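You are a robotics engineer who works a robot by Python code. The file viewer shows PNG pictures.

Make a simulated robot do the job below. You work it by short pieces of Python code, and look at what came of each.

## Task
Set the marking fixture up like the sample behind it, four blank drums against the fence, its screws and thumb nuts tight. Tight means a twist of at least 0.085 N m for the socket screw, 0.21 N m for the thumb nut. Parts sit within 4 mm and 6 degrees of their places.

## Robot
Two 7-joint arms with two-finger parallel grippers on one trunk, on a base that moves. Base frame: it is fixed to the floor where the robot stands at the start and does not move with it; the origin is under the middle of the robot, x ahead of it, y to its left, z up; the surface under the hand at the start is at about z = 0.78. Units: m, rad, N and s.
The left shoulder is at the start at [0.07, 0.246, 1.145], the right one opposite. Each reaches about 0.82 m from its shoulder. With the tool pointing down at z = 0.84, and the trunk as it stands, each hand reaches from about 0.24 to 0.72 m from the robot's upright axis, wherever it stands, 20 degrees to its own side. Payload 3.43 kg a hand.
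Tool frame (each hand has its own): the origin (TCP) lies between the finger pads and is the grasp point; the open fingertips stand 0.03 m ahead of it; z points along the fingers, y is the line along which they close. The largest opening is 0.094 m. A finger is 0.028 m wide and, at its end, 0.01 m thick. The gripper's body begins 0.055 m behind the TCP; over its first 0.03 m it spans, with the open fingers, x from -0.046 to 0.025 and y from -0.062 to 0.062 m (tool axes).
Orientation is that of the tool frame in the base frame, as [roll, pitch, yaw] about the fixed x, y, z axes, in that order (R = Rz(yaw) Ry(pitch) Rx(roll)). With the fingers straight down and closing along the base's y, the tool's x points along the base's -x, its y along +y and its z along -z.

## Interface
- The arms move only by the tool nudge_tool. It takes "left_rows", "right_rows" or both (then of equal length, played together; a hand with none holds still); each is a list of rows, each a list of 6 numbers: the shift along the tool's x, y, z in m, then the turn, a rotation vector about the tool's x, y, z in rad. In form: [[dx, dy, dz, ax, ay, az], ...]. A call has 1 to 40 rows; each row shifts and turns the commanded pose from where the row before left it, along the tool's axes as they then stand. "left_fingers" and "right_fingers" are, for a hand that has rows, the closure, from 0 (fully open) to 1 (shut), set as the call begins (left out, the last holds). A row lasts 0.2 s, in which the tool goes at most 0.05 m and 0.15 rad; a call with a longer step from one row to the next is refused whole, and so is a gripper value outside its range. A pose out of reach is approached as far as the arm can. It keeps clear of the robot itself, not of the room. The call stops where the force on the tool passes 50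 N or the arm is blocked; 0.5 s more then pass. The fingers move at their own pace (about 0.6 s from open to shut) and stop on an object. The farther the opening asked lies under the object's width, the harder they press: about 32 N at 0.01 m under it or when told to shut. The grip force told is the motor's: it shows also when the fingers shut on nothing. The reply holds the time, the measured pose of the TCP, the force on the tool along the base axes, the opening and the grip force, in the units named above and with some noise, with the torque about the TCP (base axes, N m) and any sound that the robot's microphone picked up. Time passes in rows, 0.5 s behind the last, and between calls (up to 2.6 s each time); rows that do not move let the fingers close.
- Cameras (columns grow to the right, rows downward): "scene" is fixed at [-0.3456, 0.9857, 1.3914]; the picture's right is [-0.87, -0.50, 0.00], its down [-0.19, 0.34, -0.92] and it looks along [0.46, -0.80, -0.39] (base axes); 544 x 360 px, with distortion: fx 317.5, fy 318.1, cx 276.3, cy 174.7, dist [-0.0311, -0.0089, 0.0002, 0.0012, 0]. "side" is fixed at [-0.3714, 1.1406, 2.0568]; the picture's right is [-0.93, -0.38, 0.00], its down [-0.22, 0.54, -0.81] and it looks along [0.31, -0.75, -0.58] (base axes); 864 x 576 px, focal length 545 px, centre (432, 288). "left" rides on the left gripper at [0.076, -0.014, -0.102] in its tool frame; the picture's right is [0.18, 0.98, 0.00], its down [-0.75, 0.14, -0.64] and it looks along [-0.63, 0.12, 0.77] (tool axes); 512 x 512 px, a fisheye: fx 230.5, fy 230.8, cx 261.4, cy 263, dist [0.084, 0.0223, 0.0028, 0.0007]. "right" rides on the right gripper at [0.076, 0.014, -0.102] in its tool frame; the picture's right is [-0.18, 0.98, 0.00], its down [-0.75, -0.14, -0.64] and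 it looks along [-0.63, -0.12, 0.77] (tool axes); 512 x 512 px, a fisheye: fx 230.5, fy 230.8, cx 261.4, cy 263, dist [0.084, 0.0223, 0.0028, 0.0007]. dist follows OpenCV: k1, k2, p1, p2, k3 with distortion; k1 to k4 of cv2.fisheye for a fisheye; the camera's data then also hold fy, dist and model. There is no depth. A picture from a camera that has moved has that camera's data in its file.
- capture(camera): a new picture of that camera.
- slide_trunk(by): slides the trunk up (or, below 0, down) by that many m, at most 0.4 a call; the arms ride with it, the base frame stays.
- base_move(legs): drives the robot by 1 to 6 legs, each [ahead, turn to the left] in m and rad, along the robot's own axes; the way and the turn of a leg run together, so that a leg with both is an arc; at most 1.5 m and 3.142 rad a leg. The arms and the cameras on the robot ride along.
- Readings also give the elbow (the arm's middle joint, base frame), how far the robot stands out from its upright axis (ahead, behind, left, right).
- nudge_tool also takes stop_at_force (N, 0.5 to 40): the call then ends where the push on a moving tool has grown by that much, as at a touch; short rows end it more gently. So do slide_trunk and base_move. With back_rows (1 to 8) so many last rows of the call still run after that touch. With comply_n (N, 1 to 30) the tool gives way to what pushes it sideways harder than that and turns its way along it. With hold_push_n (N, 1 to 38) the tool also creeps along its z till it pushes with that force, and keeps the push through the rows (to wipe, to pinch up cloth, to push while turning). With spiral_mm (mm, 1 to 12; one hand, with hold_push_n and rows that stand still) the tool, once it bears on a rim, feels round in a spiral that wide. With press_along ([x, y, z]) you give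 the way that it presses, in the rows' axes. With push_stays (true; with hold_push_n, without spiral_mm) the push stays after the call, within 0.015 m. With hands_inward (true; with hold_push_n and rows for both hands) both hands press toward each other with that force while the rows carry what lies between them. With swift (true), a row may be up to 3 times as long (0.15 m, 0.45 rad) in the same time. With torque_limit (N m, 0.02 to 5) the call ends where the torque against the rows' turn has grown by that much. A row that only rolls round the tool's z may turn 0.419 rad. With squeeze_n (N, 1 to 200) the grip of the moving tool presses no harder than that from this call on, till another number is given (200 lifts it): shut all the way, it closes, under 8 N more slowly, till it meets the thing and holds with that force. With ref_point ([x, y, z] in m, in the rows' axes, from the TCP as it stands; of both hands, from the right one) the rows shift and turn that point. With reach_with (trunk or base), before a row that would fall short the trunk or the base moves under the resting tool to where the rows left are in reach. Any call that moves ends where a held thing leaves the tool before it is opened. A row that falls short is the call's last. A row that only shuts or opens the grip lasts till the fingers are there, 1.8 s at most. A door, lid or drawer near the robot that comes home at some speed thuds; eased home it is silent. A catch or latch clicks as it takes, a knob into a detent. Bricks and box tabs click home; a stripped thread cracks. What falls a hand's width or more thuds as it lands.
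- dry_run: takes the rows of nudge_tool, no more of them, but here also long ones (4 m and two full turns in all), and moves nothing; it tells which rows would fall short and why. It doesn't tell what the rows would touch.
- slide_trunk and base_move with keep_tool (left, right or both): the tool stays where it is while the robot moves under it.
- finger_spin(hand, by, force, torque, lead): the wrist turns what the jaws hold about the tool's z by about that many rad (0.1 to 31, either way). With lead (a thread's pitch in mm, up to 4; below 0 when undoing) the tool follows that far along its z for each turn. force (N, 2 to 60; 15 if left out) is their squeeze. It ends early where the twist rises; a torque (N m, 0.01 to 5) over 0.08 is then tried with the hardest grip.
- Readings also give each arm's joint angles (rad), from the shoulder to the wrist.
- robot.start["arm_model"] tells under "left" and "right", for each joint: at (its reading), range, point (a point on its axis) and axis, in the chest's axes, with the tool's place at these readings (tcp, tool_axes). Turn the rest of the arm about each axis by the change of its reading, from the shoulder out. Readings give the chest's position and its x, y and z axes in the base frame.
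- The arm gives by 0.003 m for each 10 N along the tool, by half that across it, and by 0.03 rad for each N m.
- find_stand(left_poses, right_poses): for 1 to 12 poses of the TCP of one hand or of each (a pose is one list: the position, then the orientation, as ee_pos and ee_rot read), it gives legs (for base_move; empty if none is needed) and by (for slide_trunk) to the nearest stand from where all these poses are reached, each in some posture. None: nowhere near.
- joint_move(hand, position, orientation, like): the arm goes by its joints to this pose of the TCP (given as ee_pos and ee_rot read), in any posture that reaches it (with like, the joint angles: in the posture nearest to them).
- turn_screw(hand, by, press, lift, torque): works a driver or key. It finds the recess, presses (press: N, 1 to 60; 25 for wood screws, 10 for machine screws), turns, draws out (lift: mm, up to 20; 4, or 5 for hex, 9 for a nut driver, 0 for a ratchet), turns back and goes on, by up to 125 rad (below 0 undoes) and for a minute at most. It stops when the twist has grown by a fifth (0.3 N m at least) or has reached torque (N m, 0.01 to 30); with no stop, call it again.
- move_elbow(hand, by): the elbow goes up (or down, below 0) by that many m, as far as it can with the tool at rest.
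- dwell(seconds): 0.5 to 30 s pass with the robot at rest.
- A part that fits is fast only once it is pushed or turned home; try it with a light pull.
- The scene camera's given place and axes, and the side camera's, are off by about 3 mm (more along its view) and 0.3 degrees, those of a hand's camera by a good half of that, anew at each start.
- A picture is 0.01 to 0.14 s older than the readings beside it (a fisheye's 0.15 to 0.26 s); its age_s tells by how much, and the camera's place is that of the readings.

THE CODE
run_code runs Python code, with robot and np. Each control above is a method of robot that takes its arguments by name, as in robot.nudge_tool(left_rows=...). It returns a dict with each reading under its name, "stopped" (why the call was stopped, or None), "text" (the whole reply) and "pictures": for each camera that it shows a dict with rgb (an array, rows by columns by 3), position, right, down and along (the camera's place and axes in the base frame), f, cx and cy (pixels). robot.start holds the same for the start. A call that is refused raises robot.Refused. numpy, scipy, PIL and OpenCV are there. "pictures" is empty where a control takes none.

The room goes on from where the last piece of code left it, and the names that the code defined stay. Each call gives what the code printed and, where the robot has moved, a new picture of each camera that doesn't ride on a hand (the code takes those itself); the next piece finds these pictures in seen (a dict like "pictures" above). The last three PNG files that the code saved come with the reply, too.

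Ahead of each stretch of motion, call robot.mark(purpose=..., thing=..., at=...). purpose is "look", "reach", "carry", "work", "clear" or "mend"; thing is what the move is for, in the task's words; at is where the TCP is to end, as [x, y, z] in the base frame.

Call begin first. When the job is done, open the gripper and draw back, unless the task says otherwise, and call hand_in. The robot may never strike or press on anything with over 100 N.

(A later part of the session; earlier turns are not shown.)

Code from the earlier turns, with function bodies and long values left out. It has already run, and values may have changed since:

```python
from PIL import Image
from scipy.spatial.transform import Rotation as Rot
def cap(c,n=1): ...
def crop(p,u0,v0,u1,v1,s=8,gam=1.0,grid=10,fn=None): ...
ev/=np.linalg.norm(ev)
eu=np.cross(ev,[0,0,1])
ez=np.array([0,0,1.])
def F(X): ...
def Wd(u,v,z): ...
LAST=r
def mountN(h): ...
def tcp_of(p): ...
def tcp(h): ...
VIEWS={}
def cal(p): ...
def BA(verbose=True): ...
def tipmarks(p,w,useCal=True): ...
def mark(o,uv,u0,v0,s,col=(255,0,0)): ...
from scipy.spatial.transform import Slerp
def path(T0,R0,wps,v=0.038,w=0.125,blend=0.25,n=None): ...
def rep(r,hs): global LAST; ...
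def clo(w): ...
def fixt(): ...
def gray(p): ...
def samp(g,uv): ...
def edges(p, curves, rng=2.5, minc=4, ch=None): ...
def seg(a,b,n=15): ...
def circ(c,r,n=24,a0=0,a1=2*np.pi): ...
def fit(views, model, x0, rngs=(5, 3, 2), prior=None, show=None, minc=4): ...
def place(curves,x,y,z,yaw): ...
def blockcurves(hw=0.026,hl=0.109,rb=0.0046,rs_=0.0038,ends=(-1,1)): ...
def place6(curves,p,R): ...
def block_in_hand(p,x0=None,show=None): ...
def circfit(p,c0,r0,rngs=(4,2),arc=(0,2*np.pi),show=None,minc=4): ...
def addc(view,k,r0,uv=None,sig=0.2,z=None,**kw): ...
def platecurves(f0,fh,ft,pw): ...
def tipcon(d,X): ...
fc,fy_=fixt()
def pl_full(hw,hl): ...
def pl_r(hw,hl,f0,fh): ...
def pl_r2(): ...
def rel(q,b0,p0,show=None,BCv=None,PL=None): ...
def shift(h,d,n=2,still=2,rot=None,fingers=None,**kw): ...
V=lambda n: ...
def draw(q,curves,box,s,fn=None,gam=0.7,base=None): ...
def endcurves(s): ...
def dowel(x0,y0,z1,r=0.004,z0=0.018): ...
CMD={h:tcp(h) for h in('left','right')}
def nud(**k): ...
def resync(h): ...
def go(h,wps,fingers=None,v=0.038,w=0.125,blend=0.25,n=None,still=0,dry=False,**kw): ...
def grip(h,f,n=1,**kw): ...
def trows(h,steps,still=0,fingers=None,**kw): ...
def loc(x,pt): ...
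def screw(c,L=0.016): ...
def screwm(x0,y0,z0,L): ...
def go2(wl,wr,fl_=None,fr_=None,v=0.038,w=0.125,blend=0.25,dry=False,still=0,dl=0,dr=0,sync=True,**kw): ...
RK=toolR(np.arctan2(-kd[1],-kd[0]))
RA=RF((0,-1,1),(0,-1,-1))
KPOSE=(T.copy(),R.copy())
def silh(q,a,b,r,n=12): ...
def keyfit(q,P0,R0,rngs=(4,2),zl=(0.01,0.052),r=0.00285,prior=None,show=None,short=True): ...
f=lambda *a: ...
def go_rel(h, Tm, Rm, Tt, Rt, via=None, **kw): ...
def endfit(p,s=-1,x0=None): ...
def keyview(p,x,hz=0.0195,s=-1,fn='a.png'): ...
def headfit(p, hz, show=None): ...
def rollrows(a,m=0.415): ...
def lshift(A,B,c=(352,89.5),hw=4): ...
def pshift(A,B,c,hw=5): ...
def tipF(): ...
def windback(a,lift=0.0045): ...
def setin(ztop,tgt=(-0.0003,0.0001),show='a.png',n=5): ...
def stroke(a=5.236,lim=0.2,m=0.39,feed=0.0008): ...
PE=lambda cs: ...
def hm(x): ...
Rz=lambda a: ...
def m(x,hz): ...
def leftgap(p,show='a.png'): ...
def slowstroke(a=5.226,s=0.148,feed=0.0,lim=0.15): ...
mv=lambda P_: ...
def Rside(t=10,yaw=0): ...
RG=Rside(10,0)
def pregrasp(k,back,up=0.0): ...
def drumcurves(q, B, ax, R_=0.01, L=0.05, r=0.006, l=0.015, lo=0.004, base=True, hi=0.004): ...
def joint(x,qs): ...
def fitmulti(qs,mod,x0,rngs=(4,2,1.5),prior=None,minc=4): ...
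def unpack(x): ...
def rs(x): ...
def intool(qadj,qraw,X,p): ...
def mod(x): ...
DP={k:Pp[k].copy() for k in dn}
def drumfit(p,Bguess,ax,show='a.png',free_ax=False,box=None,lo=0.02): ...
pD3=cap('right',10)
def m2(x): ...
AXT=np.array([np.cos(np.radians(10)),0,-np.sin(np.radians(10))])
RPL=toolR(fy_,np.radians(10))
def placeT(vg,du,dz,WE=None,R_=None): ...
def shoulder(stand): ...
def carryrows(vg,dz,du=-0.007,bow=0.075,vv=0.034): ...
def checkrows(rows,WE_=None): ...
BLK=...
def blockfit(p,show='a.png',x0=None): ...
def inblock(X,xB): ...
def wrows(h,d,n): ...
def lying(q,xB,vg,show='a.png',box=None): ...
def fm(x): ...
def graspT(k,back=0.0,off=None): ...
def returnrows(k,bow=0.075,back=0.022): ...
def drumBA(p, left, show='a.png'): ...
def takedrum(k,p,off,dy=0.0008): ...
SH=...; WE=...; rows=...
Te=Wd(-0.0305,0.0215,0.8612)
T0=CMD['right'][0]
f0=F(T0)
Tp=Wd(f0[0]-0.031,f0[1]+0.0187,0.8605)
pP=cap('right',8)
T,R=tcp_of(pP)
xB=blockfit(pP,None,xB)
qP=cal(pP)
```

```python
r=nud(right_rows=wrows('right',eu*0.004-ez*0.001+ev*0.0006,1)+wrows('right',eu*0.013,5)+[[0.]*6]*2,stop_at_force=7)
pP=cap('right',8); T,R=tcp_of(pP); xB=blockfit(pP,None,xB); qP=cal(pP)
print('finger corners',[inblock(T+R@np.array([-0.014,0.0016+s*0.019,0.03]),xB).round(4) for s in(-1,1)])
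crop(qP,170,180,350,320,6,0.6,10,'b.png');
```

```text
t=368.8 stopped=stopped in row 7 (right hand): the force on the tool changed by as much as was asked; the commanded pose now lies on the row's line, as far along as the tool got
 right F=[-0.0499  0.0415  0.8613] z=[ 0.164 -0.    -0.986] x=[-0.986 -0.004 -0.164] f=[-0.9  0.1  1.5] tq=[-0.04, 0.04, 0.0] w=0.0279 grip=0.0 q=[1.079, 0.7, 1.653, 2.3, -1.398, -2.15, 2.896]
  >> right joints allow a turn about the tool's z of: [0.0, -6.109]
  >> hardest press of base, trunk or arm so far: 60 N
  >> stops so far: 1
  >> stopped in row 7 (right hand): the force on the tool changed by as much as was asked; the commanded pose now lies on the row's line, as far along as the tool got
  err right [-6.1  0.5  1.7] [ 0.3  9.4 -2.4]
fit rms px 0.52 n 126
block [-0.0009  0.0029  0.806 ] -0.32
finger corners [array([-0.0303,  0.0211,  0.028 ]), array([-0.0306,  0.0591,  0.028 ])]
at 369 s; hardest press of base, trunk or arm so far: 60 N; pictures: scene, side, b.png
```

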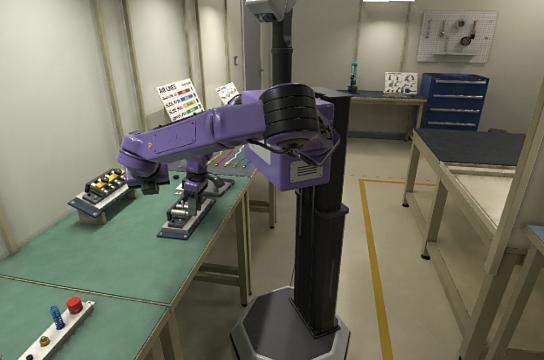

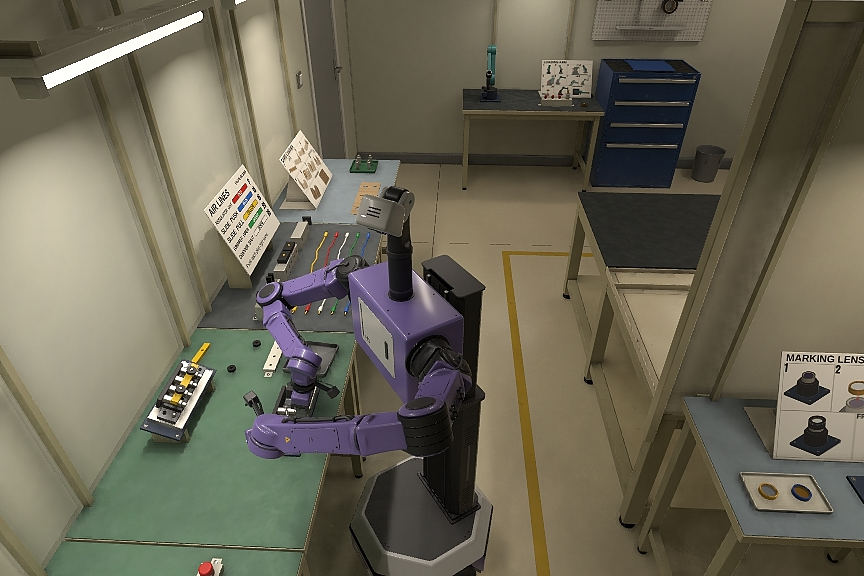

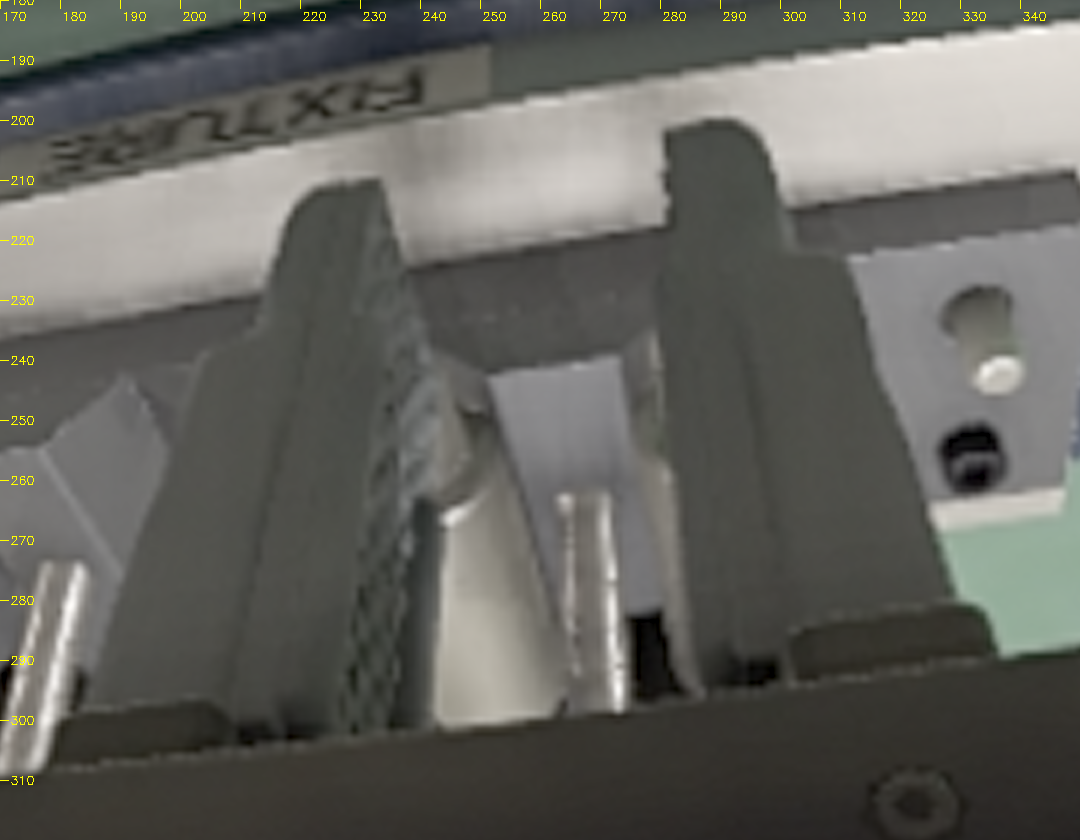

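```python
T0,R0=CMD['right']; Tup=T0-eu*0.003+ez*0.075
robot.mark(purpose='clear',thing='blank drums',at=[float(a) for a in Tup])
r=go('right',[(T0-eu*0.009+ez*0.003,RPL),(T0-eu*0.008+ez*0.03,RPL),(Tup,RPL)],v=0.028,still=2)
pP=cap('right',10); qP=cal(pP); xB=blockfit(pP,None,xB); lying(qP,xB,0.019,None); lying(qP,xB,0.057,None); crop(qP,190,160,340,280,7,0.6,10,'a.png')
robot.mark(purpose='reach',thing='blank drum',at=[float(a) for a in graspT('D3')])
r=robot.base_move(legs=[[0.0,-0.505]]); rep(r,['left','right']); print(r['robot x, y, heading'],r['chest position'])
resync('left'); resync('right')
```

```text
t=370.5 stopped=None
 right F=[-0.0529  0.0428  0.9348] z=[ 0.168 -0.001 -0.986] x=[-0.986 -0.004 -0.168] f=[-0.3  0.2  0.4] tq=[0.02, 0.02, -0.02] w=0.0279 grip=0.1 q=[1.435, 0.696, 1.595, 2.36, -1.096, -2.11, 2.971]
  >> right joints allow a turn about the tool's z of: [0.175, -6.283]
  >> hardest press of base, trunk or arm so far: 60 N
  >> stops so far: 1
  err right [-0.   1.3 -1.4] [ 0.9  5.6 -3.5]
fit rms px 0.44 n 155
block [-0.0018  0.0041  0.8085] -0.04
rms 0.33 98
shoulder u, dv, wide end u, R, r, l [-0.019   0.0002  0.032   0.0113  0.0073  0.0111]
rms 0.28 79
shoulder u, dv, wide end u, R, r, l [-0.0192 -0.001   0.0363  0.0113  0.0067  0.011 ]
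t=372.6 stopped=None
 left F=[0.076  0.0644 1.0393] z=[-0.008 -0.705 -0.709] x=[-0.001 -0.709  0.705] f=[0.6 0.6 0.4] tq=[0.03, -0.01, 0.0] w=0.0044 grip=32.1 q=[2.302, 0.822, 0.773, 1.911, -0.115, -0.965, 2.121]
 right F=[-0.0397 -0.1318  0.9351] z=[ 0.144 -0.082 -0.986] x=[-0.862  0.48  -0.166] f=[-0.7  0.   0.6] tq=[0.02, -0.02, 0.03] w=0.0279 grip=0.0 q=[1.438, 0.696, 1.593, 2.361, -1.093, -2.11, 2.971]
  >> hardest press of base, trunk or arm so far: 60 N
  >> stops so far: 1
[0.1053, 0.0697, 0.425] [0.1046, 0.0701, 1.1474]
at 373 s; hardest press of base, trunk or arm so far: 60 N; pictures: scene, side, a.png
```

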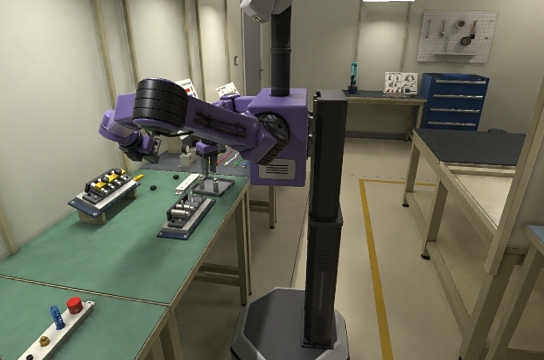

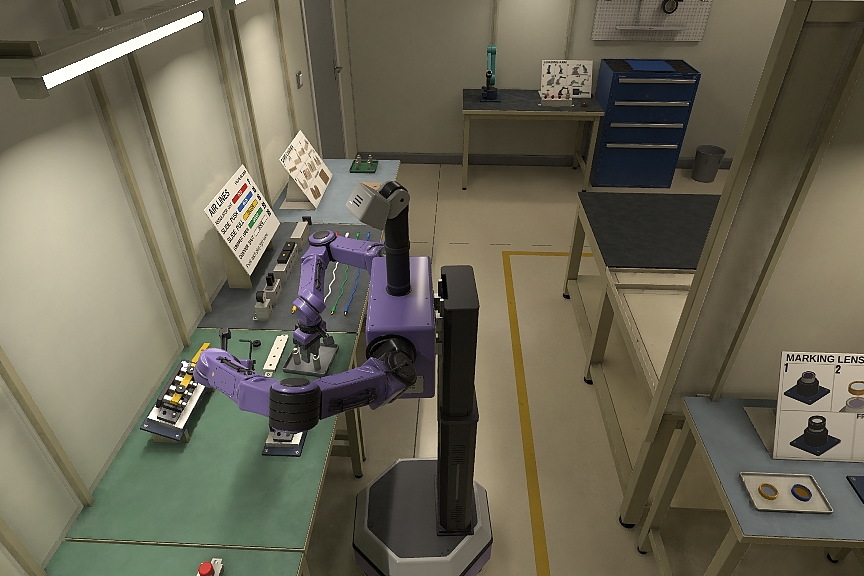

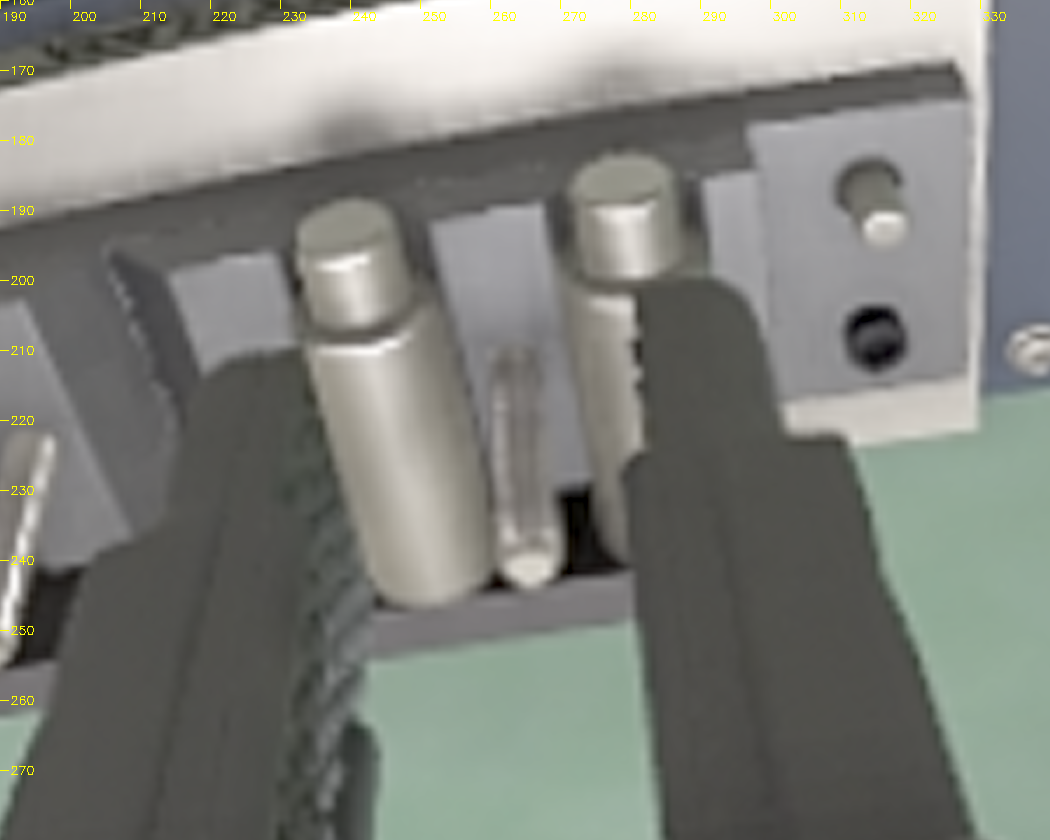

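```python
STAND=(0.1053,0.0697,0.425,1.148)
T0,R0=CMD['right']; Te=graspT('D3',0.022); Th=graspT('D3',0.034)+ez*0.07
sl=Slerp([0,1],Rot.from_matrix([R0,RG]))
rowsR=path(T0,R0,[(0.45*T0+0.55*Th+ez*0.02+eu*0.01,sl(0.55).as_matrix()),(Th,RG),(Te,RG)],v=0.036,w=0.13)+[[0.]*6]*3
TK=KPOSE[0]+RK@np.array([-0.0065,0,0])
rl=path(*CMD['left'],[(TK+ez*0.08,RK),(TK+ez*0.012,RK)],v=0.03)
rowsL=[[0.]*6]*(len(rowsR)-len(rl)-3)+rl+[[0.]*6]*3
checkrows(rowsR); txt=robot.dry_run(left_rows=rowsL,right_rows=rowsR)['text']; print(len(rowsR),len(rl),txt)
if txt.startswith('every'):
    robot.mark(purpose='carry',thing='hex key back to its place',at=[float(a) for a in TK])
    r=nud(left_rows=rowsL,right_rows=rowsR,right_fingers=clo(0.036))
    pD5=cap('right',10); off=drumBA(pD5,['D3','D1'])
    pl=cap('left',8); Image.fromarray(np.hstack([crop(cal(z),170,60,370,260,3,0.7,20) for z in (pl,VIEWS['22left'] if '22left' in VIEWS else pl)])).save('b.png')
```

```text
0.013,-0.161,0.908|0.910|0.294  0.015,-0.168,0.906|0.911|0.292  0.019,-0.179,0.902|0.914|0.291  0.023,-0.189,0.898|0.916|0.293  0.026,-0.198,0.895|0.919|0.297  0.029,-0.207,0.892|0.923|0.305  0.032,-0.215,0.890|0.926|0.314  0.035,-0.222,0.888|0.930|0.325  0.038,-0.229,0.886|0.933|0.337  0.039,-0.235,0.882|0.933|0.349  0.040,-0.242,0.876|0.932|0.361  0.041,-0.247,0.872|0.930|0.374  0.042,-0.253,0.868|0.929|0.387  0.043,-0.259,0.864|0.927|0.401  0.045,-0.264,0.861|0.925|0.414  0.047,-0.265,0.847|0.911|0.427  0.047,-0.261,0.816|0.880|0.442  0.047,-0.257,0.795|0.859|0.453  0.047,-0.256,0.788|0.852|0.456  0.047,-0.256,0.788|0.852|0.456  0.047,-0.256,0.788|0.852|0.456  0.047,-0.256,0.788|0.852|0.456
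22 12 every row is in reach
t=377.1 stopped=None
 left F=[ 0.157  -0.0687  0.8228] z=[-0.001 -0.002 -1.   ] x=[ 0.059 -0.998  0.002] f=[-0.3  0.7 -0.5] tq=[0.02, -0.02, 0.01] w=0.0044 grip=31.9 q=[1.894, -0.314, 0.51, 1.101, -0.241, -1.016, 2.621]
 right F=[ 0.0464 -0.2816  0.8474] z=[-0.003  0.985 -0.172] x=[-0.002  0.172  0.985] f=[ 0.5 -0.5 -0.6] tq=[0.03, 0.02, -0.01] w=0.0361 grip=0.2 q=[0.665, 1.342, 1.812, 1.7, 0.185, -1.234, 1.307]
  >> left joints allow a turn about the tool's z of: [6.109, -0.349]
  >> right joints allow a turn about the tool's z of: [1.745, -4.538]
  >> hardest press of base, trunk or arm so far: 60 N
  >> stops so far: 1
  err left [ 1.6 -2.  -0. ] [-1.5  2.2 -3.3]
  err right [1.2 0.  0.1] [ 2.7  1.2 -2.4]
rms 0.45 167
offset [0.0013 0.0002 0.0009] shoulder in tool [-0.0027  0.0017  0.049 ]
at 377 s; hardest press of base, trunk or arm so far: 60 N; pictures: scene, side, a.png, b.png
```

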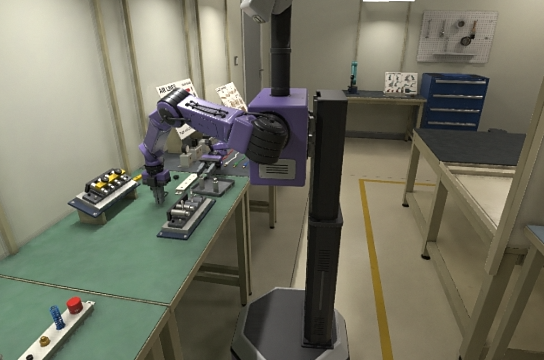

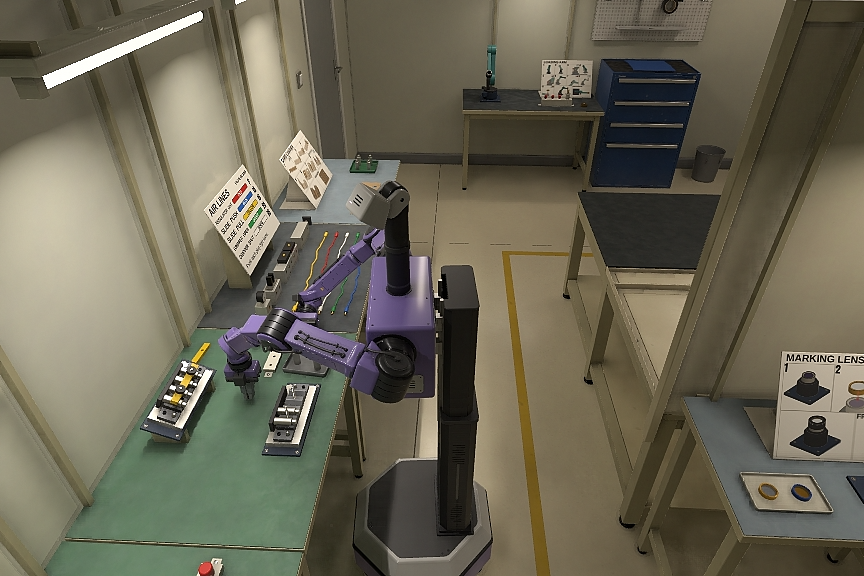

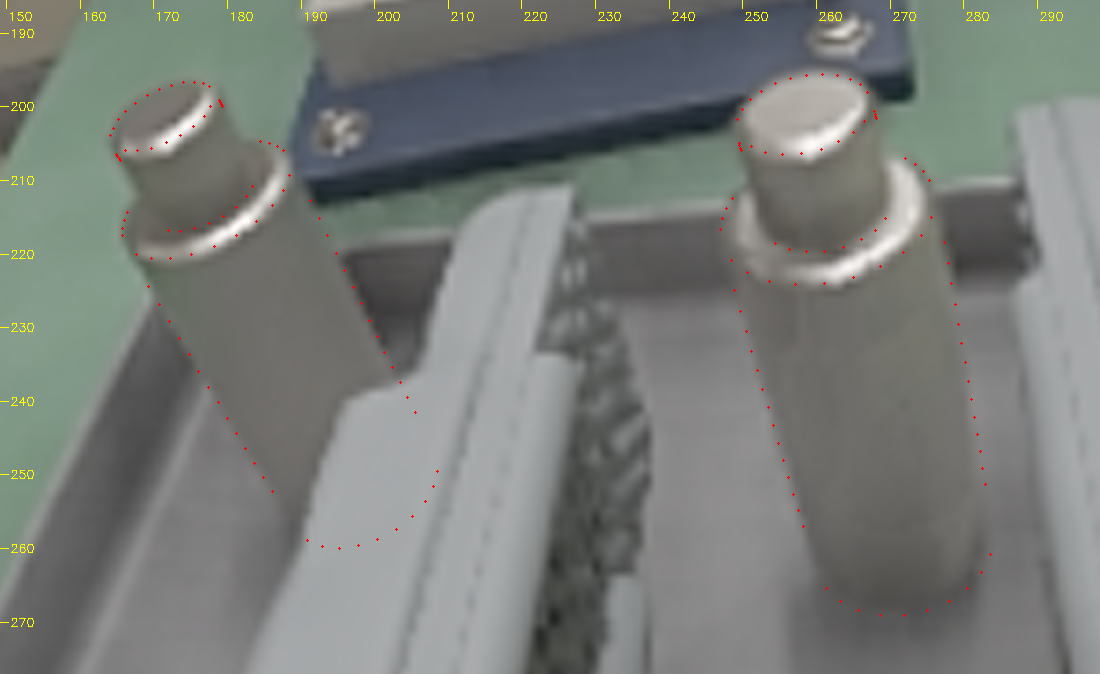

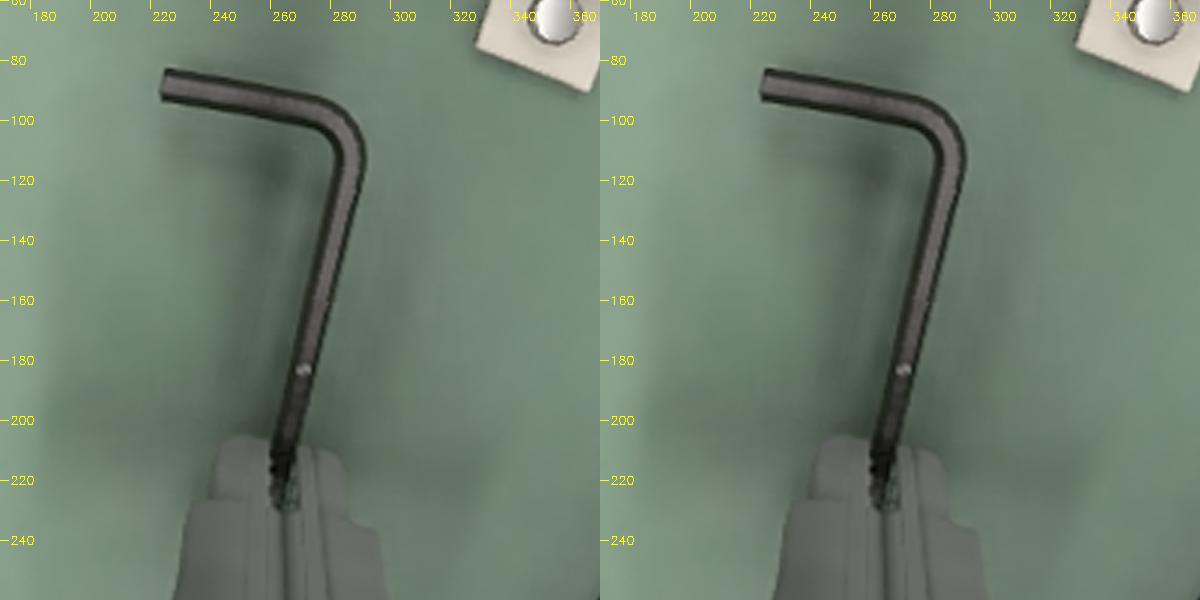

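```python
print(F(LAST['right_elbow']),F(LAST['left_elbow']))
r=nud(left_rows=wrows('left',-ez*0.006+ev*0.001-eu*0.001,1)+wrows('left',-ez*0.009,3),stop_at_force=3)
if r['stopped']:
    robot.mark(purpose='clear',thing='hex key',at=[float(a) for a in Wd(0.14,0.25,1.0)])
    T0,R0=CMD['left']; r=trows('left',[((0,0,-0.0004),1)],fingers=clo(0.022),still=1)
pl=cap('left',8); crop(cal(pl),170,60,370,260,4,0.7,20,'b.png');
```

```text
[-0.19781894 -0.58045228  1.0769    ] [-0.05821072  0.10175361  1.2085    ]
t=378.7 stopped=stopped in row 4 (left hand): the force on the tool changed by as much as was asked; the commanded pose now lies on the row's line, as far along as the tool got
 left F=[ 0.1561 -0.0685  0.8111] z=[-0.001  0.    -1.   ] x=[ 0.059 -0.998 -0.001] f=[-0.6 -0.1 -0.7] tq=[0.04, -0.02, -0.01] w=0.0044 grip=31.8 q=[1.866, -0.323, 0.492, 1.087, -0.246, -0.997, 2.613]
  >> left joints allow a turn about the tool's z of: [6.109, -0.349]
  >> hardest press of base, trunk or arm so far: 60 N
  >> stops so far: 1
  >> stopped in row 4 (left hand): the force on the tool changed by as much as was asked; the commanded pose now lies on the row's line, as far along as the tool got
  err left [ 1.1 -2.   3.3] [-1.1 -1.  -2.7]
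t=379.5 stopped=None
 left F=[ 0.156  -0.0679  0.8119] z=[-0.002 -0.    -1.   ] x=[ 0.059 -0.998  0.   ] f=[0.3 1.3 0.6] tq=[0.01, -0.01, 0.02] w=0.022 grip=0.1 q=[1.868, -0.323, 0.492, 1.089, -0.246, -0.997, 2.613]
  >> left joints allow a turn about the tool's z of: [6.109, -0.349]
  >> hardest press of base, trunk or arm so far: 60 N
  >> stops so far: 1
  err left [-0.1  0.6  0.4] [-1.1  0.  -2.3]
at 380 s; hardest press of base, trunk or arm so far: 60 N; pictures: scene, side, b.png
```

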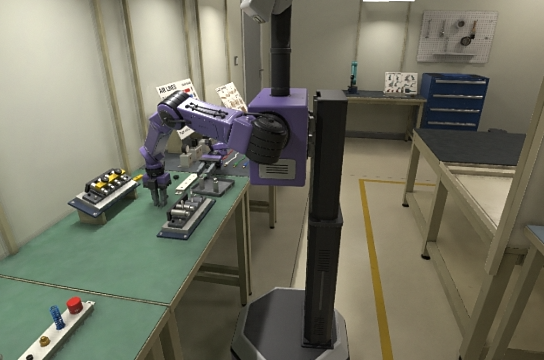

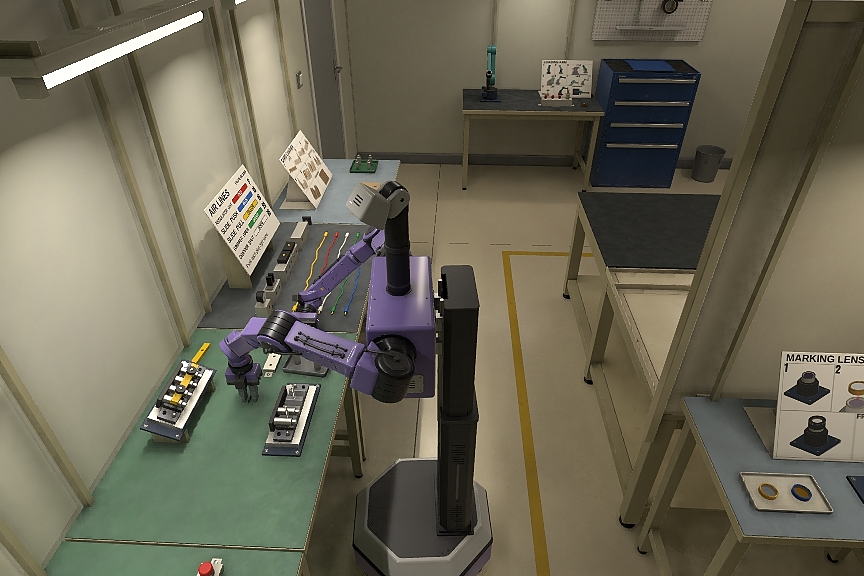

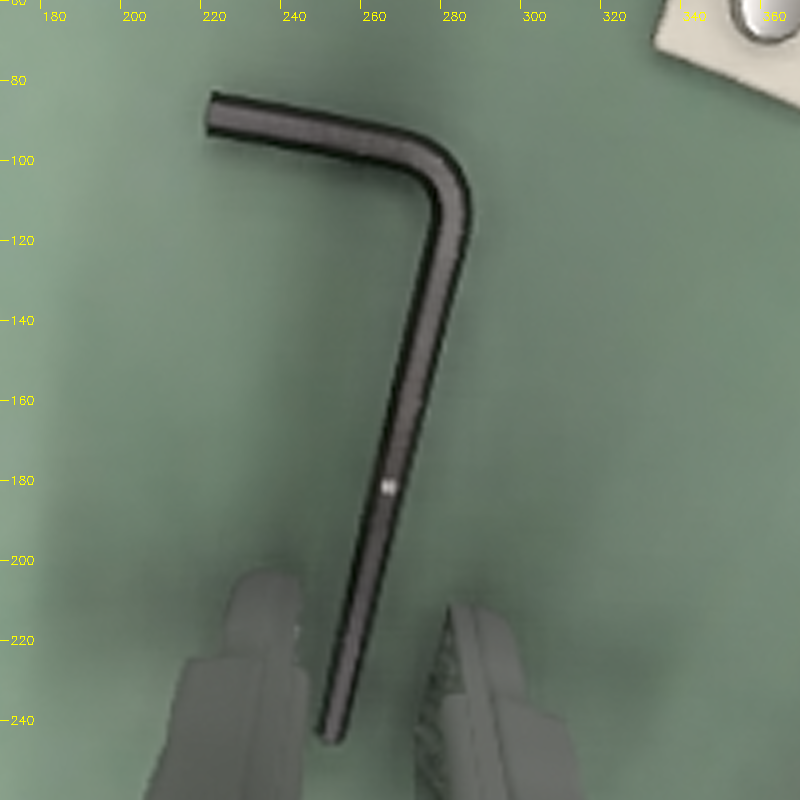

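```python
def takedrum(k,p,off,dy=0.0008,rowsL=None):
    T,R=tcp_of(p); sh=R.T@(DP[k]+off-ez*0.0116-T); d=sh-np.array([-0.003,0.0016-dy,0.026])
    CMD['right']=(T,CMD['right'][1]); rows=path(*CMD['right'],[(T+R@d,RG)],v=0.014)
    if rowsL: rows=[[0.]*6]*(len(rowsL)-len(rows))+rows; nud(left_rows=rowsL+[[0.]*6]*2,right_rows=rows+[[0.]*6]*2)
    else: nud(right_rows=rows+[[0.]*6]*2)
    p2=cap('right',10); o=drumBA(p2,[k],'b.png'); T,R=tcp_of(p2); sh=R.T@(DP[k]+o-ez*0.0116-T)
    if not(0.023<sh[2]<0.028 and abs(sh[1]-0.0016)<0.003 and -0.0055<sh[0]<0): print('not closing'); return None
    r=trows('right',[((0,float(np.clip(sh[1]-0.0016,-0.002,0.002))*0.7,0),1),((0,0,0),1)],fingers=1.0)
    return np.array([sh[0],0.0016,sh[2]]) if 0.019<r['right_width']<0.023 else None
T0,R0=CMD['left']; rowsL=path(T0,R0,[(T0+ez*0.07,R0),(Wd(0.14,0.22,1.0),RA)],v=0.04)
robot.mark(purpose='reach',thing='blank drum',at=[float(a) for a in graspT('D3')])
sh=takedrum('D3',pD5,off,dy=0.0004,rowsL=rowsL); print(sh)
def carry2(vg):
    T0,R0=CMD['right']; Th=placeT(vg,-0.009,0.068); T1=T0+ez*0.078; sl=Slerp([0,1],Rot.from_matrix([R0,RPL])); m=0.5*T1+0.5*Th+eu*0.025; m[2]=0.935
    return path(T0,R0,[(T1,R0),(m,sl(0.5).as_matrix()),(Th,RPL)],v=0.034,w=0.125)
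if sh is not None:
    SH=sh; WE=SH-AXT*0.052; BCEN=np.array([-0.0012,0.0025,0.805])
    rows=carry2(-0.019); checkrows(rows); txt=robot.dry_run(right_rows=rows)['text']; print(len(rows),txt)
pH2=cap('right',6); crop(cal(pH2),215,185,315,300,7,0.7,10,'a.png');
```

```text
t=382.9 stopped=None
 left F=[0.1386 0.222  0.9999] z=[-0.001 -0.708 -0.706] x=[-0.004 -0.706  0.708] f=[ 0.4  0.4 -0.3] tq=[-0.01, 0.02, 0.0] w=0.022 grip=0.0 q=[2.155, 0.909, 0.691, 1.48, 0.065, -1.365, 1.881]
 right F=[ 0.0457 -0.2602  0.8438] z=[-0.003  0.985 -0.171] x=[-0.003  0.171  0.985] f=[-0.6 -0.3  0.2] tq=[0.01, -0.02, -0.01] w=0.0361 grip=0.0 q=[0.674, 1.311, 1.798, 1.728, 0.152, -1.161, 1.292]
  >> left joints allow a turn about the tool's z of: [5.411, -1.571]
  >> right joints allow a turn about the tool's z of: [1.745, -4.538]
  >> hardest press of base, trunk or arm so far: 60 N
  >> stops so far: 1
  err left [-1.4  2.  -0.1] [-1.3  1.1  3.8]
  err right [-1.1 -1.3  0. ] [ 2.7  2.2 -3.2]
rms 0.46 85
offset [ 0.0006  0.0053 -0.0041] shoulder in tool [-0.0068  0.0016  0.0331]
not closing
None
at 383 s; hardest press of base, trunk or arm so far: 60 N; pictures: scene, side, b.png, a.png
```

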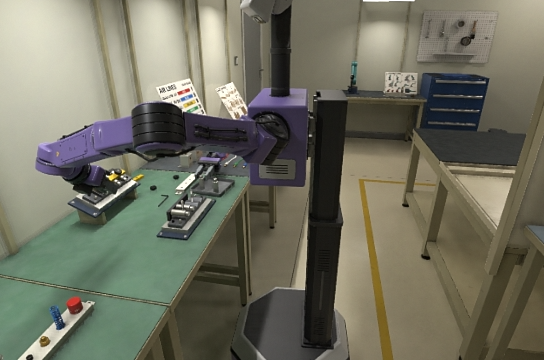

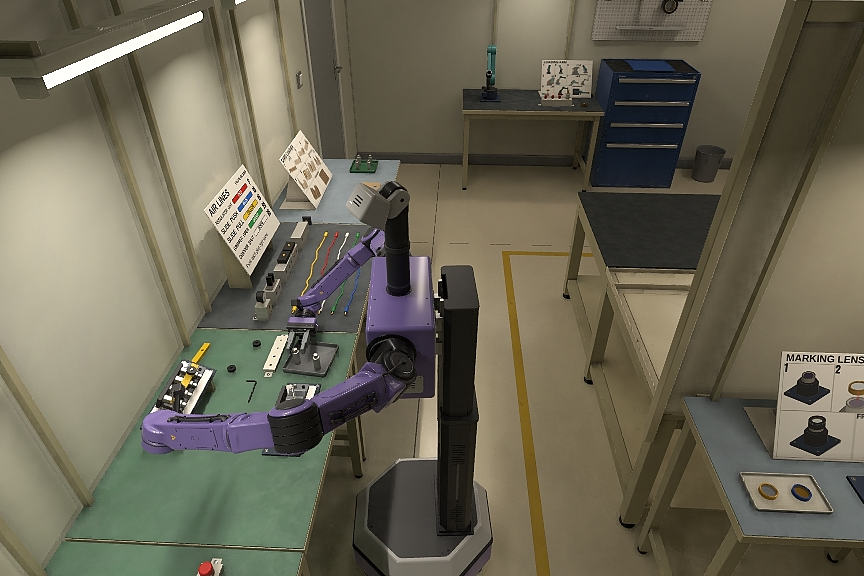

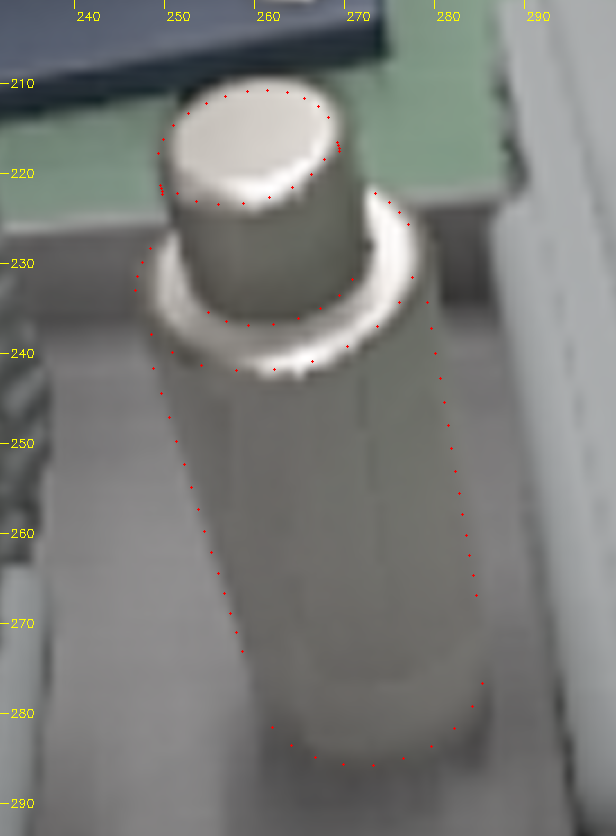

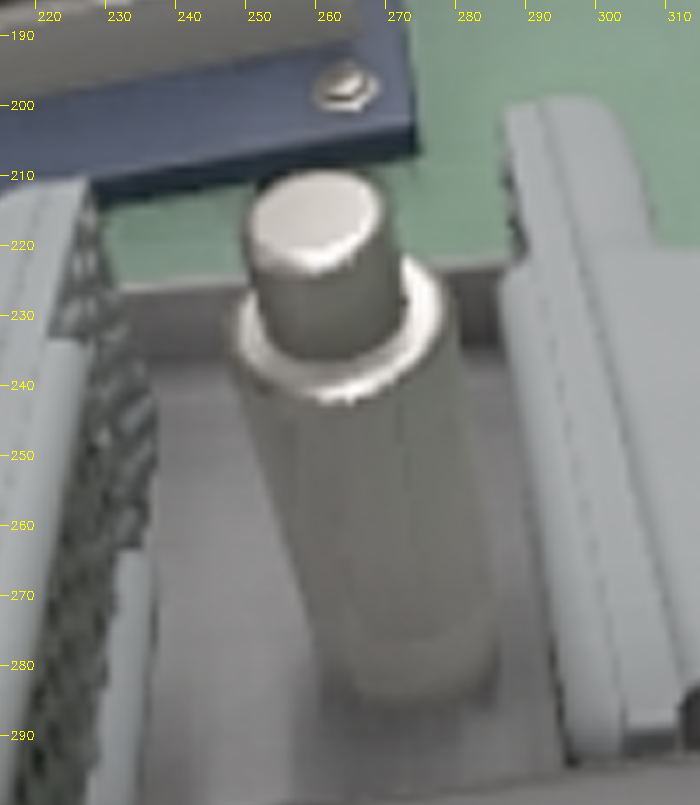

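```python
T,R=tcp('right'); CMD['right']=(T,CMD['right'][1])
r=trows('right',[((-0.0003,0.0003,0.0018),1)],still=2)
p2=cap('right',12); o=drumBA(p2,['D3','D1'],'b.png')
Image.fromarray(np.hstack([crop(cal(a),235,200,295,295,9,0.7,5) for a in (pD3,p2)])).save('a.png')
```

```text
t=383.6 stopped=None
 right F=[ 0.0475 -0.2577  0.8432] z=[-0.004  0.985 -0.172] x=[-0.003  0.172  0.985] f=[-0.1  0.1  0.3] tq=[-0.02, 0.02, 0.02] w=0.0361 grip=0.0 q=[0.679, 1.304, 1.798, 1.724, 0.147, -1.157, 1.295]
  >> right joints allow a turn about the tool's z of: [1.745, -4.538]
  >> hardest press of base, trunk or arm so far: 60 N
  >> stops so far: 1
  err right [1.5 0.8 0.1] [ 3.   1.1 -2.3]
rms 0.58 161
offset [0.0025 0.0012 0.0003] shoulder in tool [-0.0031  0.0017  0.0257]
at 384 s; hardest press of base, trunk or arm so far: 60 N; pictures: scene, side, b.png, a.png
```

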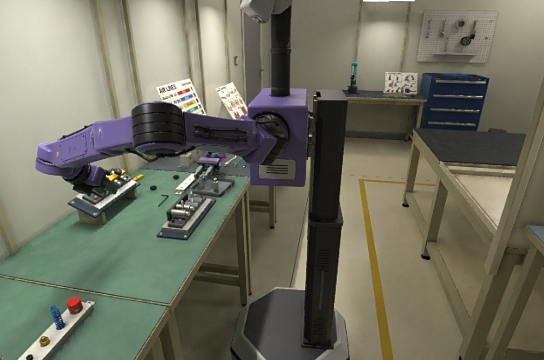

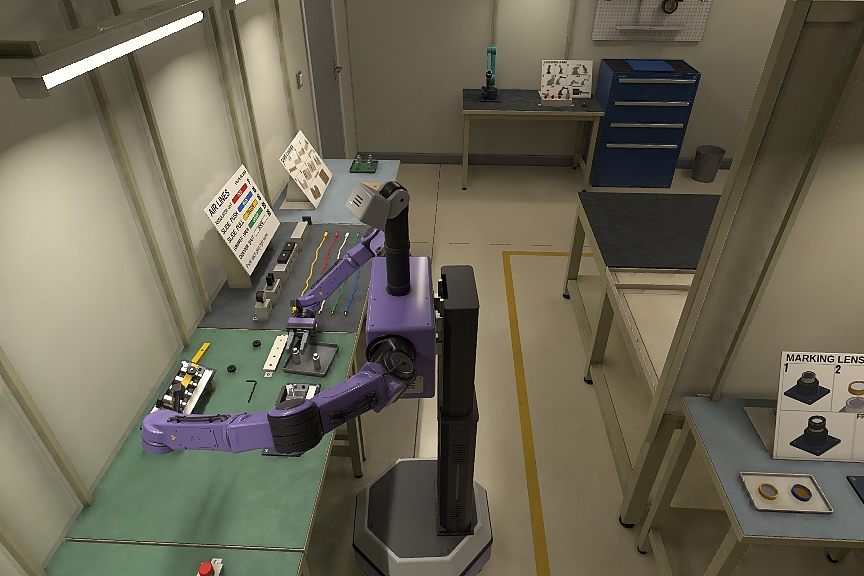

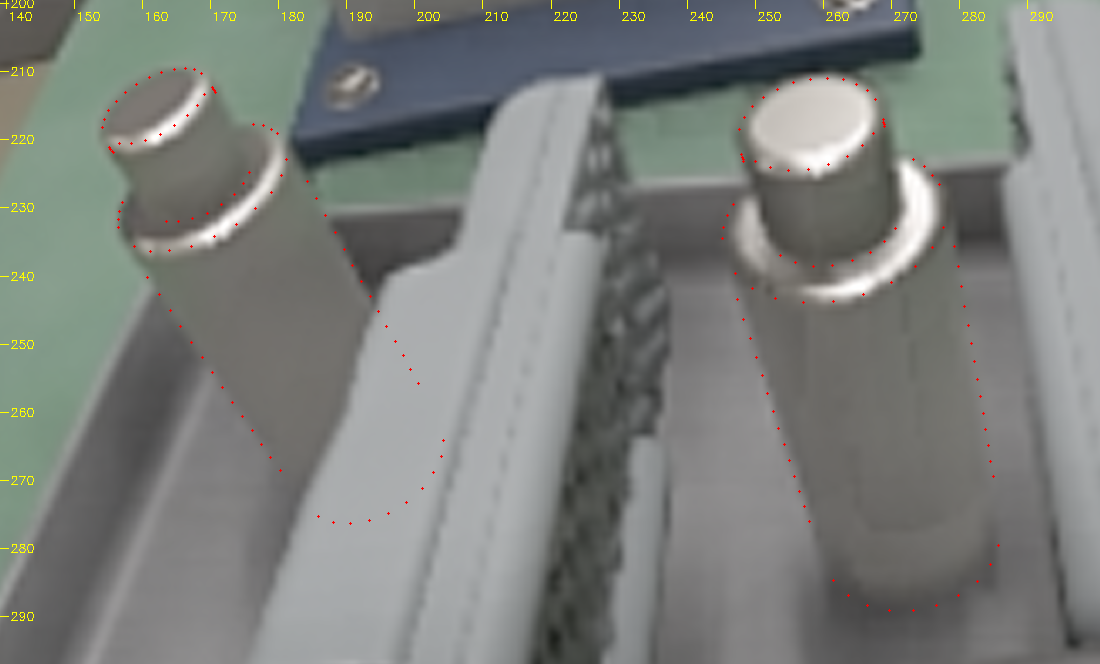

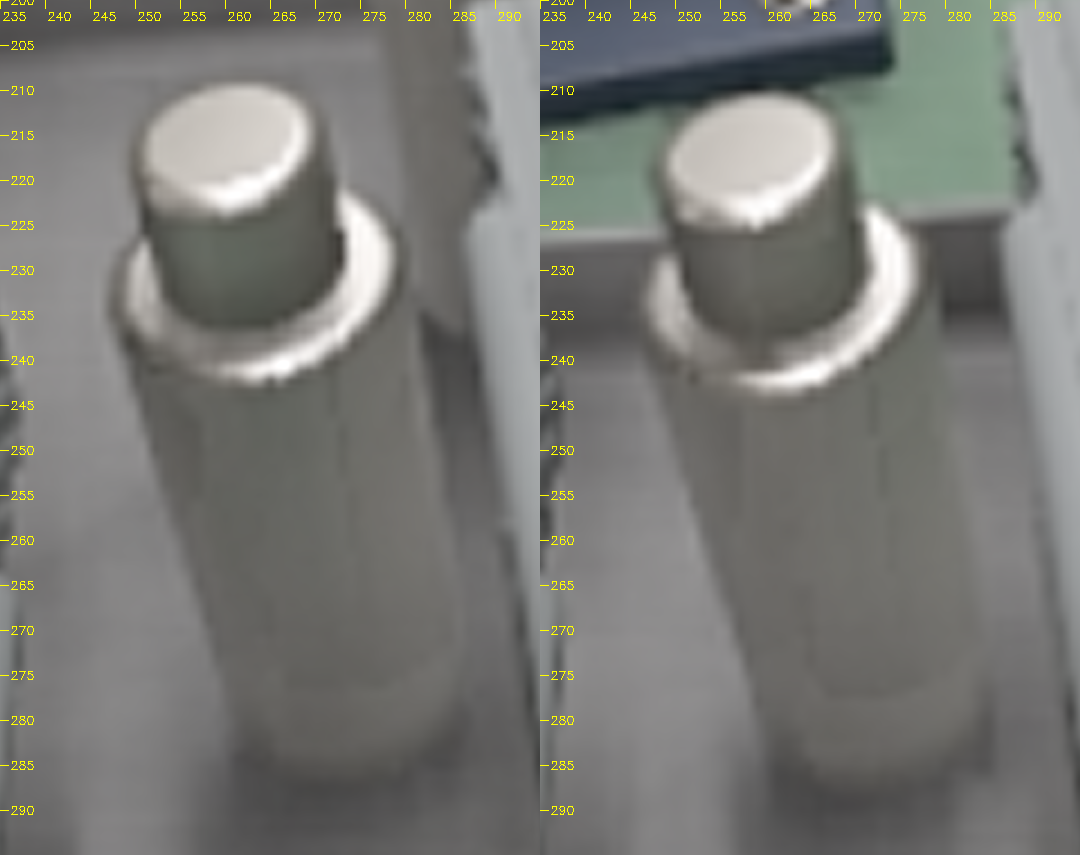

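```python
r=grip('right',1.0,2)
SH=np.array([-0.0031,0.0016,0.026]); WE=SH-AXT*0.052; BCEN=np.array([-0.0012,0.0025,0.805])
rows=carry2(-0.019); checkrows(rows); txt=robot.dry_run(right_rows=rows)['text']; print(len(rows),txt)
if txt.startswith('every') and 0.019<r['right_width']<0.023:
    robot.mark(purpose='carry',thing='blank drum',at=[float(a) for a in placeT(-0.019,-0.003,0.002)])
    r=nud(right_rows=rows+[[0.]*6]*3)
    pP=cap('right',10); qP=cal(pP); T,R=tcp_of(pP); xB=blockfit(pP,None)
    print('wide end',inblock(T+R@WE,xB).round(4),'shoulder',inblock(T+R@SH,xB).round(4))
    draw(qP,place(BLK,*xB)+drumcurves(qP,T+R@WE,R@AXT,0.011,0.052,0.0066,0.012),(170,140,400,300),5,'a.png');
```

```text
t=384.4 stopped=None
 right F=[ 0.0475 -0.2576  0.8434] z=[-0.003  0.985 -0.172] x=[-0.004  0.172  0.985] f=[-0.  -0.1  1. ] tq=[-0.01, -0.05, -0.02] w=0.0211 grip=32.1 q=[0.679, 1.302, 1.798, 1.724, 0.148, -1.157, 1.293]
  >> right joints allow a turn about the tool's z of: [1.745, -4.538]
  >> hardest press of base, trunk or arm so far: 60 N
  >> stops so far: 1
  err right [1.  0.5 0.2] [ 2.2  1.3 -2.7]
0.049,-0.233,0.790|0.854|0.449  0.049,-0.233,0.810|0.874|0.437  0.049,-0.232,0.841|0.905|0.420  0.049,-0.228,0.859|0.923|0.409  0.050,-0.219,0.862|0.925|0.403  0.051,-0.209,0.863|0.925|0.397  0.053,-0.198,0.864|0.925|0.392  0.055,-0.188,0.866|0.924|0.386  0.057,-0.177,0.869|0.924|0.381  0.059,-0.166,0.871|0.923|0.377  0.061,-0.154,0.875|0.922|0.373  0.062,-0.142,0.878|0.921|0.370  0.060,-0.130,0.880|0.919|0.364  0.057,-0.117,0.882|0.916|0.359  0.053,-0.104,0.884|0.913|0.355  0.049,-0.090,0.886|0.910|0.352  0.045,-0.075,0.889|0.908|0.352  0.040,-0.061,0.892|0.905|0.353  0.035,-0.045,0.894|0.903|0.356  0.029,-0.029,0.897|0.901|0.361  0.026,-0.020,0.899|0.900|0.365  0.025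,-0.016,0.900|0.900|0.367
22 every row is in reach
t=389.5 stopped=None
 right F=[-0.0344 -0.0175  0.9253] z=[ 0.175  0.001 -0.985] x=[-0.985  0.001 -0.175] f=[-0.2  0.4 -1.2] tq=[-0.03, 0.03, -0.01] w=0.0211 grip=31.5 q=[1.559, 0.314, 1.477, 2.086, -1.204, -1.868, 2.47]
  >> right joints allow a turn about the tool's z of: [0.698, -5.76]
  >> hardest press of base, trunk or arm so far: 60 N
  >> stops so far: 1
  err right [0.4 0.7 0.6] [-0.6 -0.9  2.1]
fit rms px 0.29 n 161
block [-1.000e-04  3.300e-03  8.041e-01] -0.24
wide end [ 0.0254 -0.0191  0.0962] shoulder [-0.0266 -0.0192  0.0961]
at 390 s; hardest press of base, trunk or arm so far: 60 N; pictures: scene, side, a.png
```

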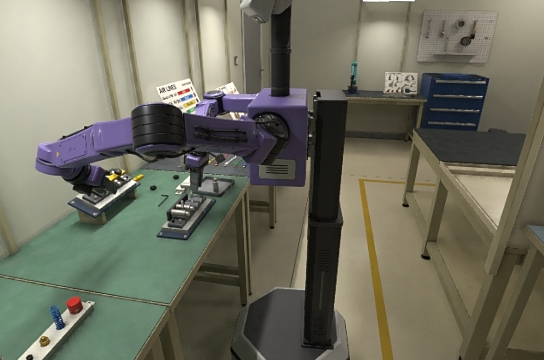

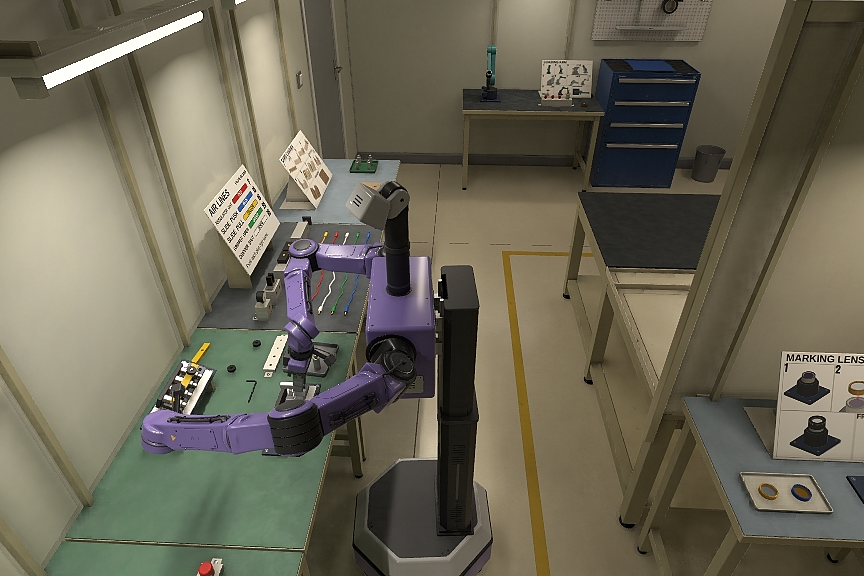

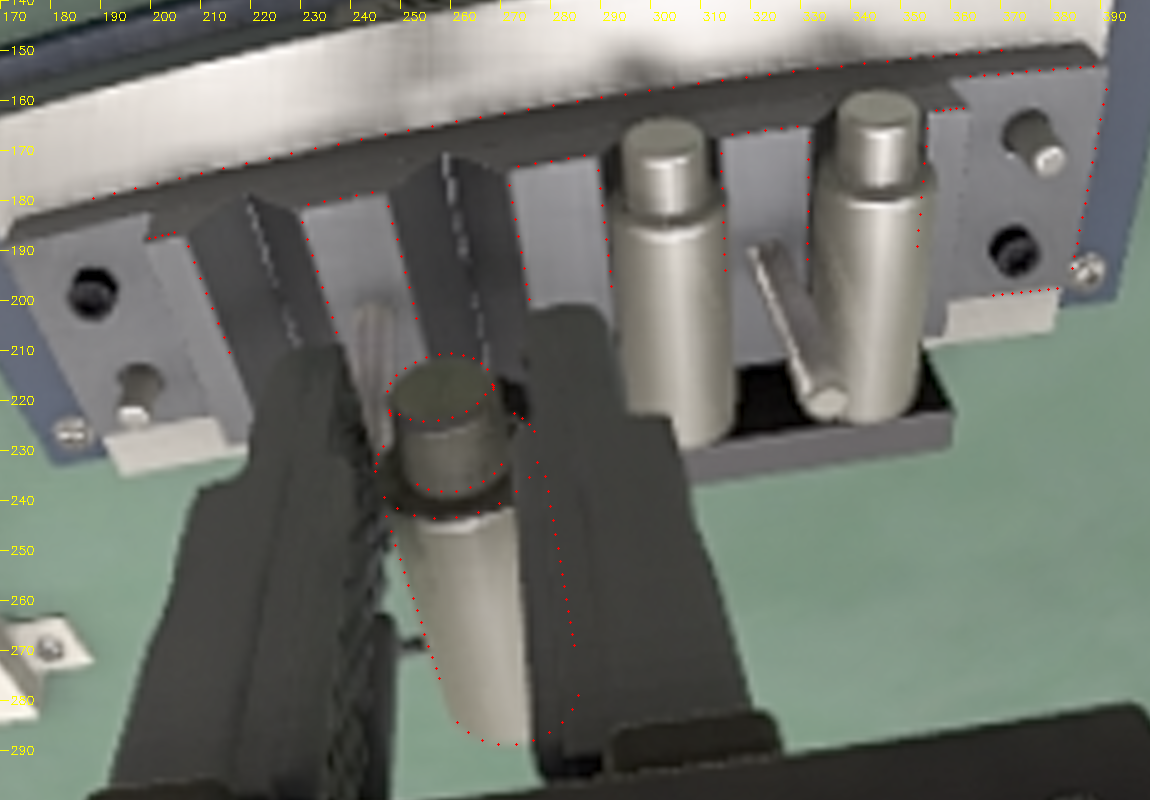

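```python
def lower(vg,pP,xB):
    T,R=tcp_of(pP); s=inblock(T+R@SH,xB); d=np.array([-0.0222-s[0],vg-s[1],0.0292-s[2]]); Te=T+Rz(xB[3])@d; CMD['right']=(T,CMD['right'][1])
    r=go('right',[(Te+ez*0.012,RPL),(Te,RPL)],v=0.022,still=2)
    p=cap('right',8); T,R=tcp_of(p); x=blockfit(p,'a.png',xB); s=inblock(T+R@SH,x); print('wide end',inblock(T+R@WE,x).round(4),'shoulder',s.round(4)); return s,x
s,xB=lower(-0.019,pP,xB)
```

```text
t=391.2 stopped=None
 right F=[-0.0305 -0.0177  0.858 ] z=[ 0.175  0.002 -0.985] x=[-0.985  0.001 -0.175] f=[-0.   1.7  0.4] tq=[-0.04, 0.08, 0.01] w=0.0211 grip=32.1 q=[1.417, 0.309, 1.389, 2.028, -1.422, -1.782, 2.414]
  >> right joints allow a turn about the tool's z of: [0.524, -5.411]
  >> hardest press of base, trunk or arm so far: 60 N
  >> stops so far: 1
  err right [-0.6 -0.4 -0.4] [-1.7 -1.5  1.7]
fit rms px 0.33 n 133
block [-0.0011  0.0039  0.8042] -0.31
wide end [ 0.0303 -0.0198  0.0288] shoulder [-0.0217 -0.02    0.0287]
at 391 s; hardest press of base, trunk or arm so far: 60 N; pictures: scene, side, a.png
```

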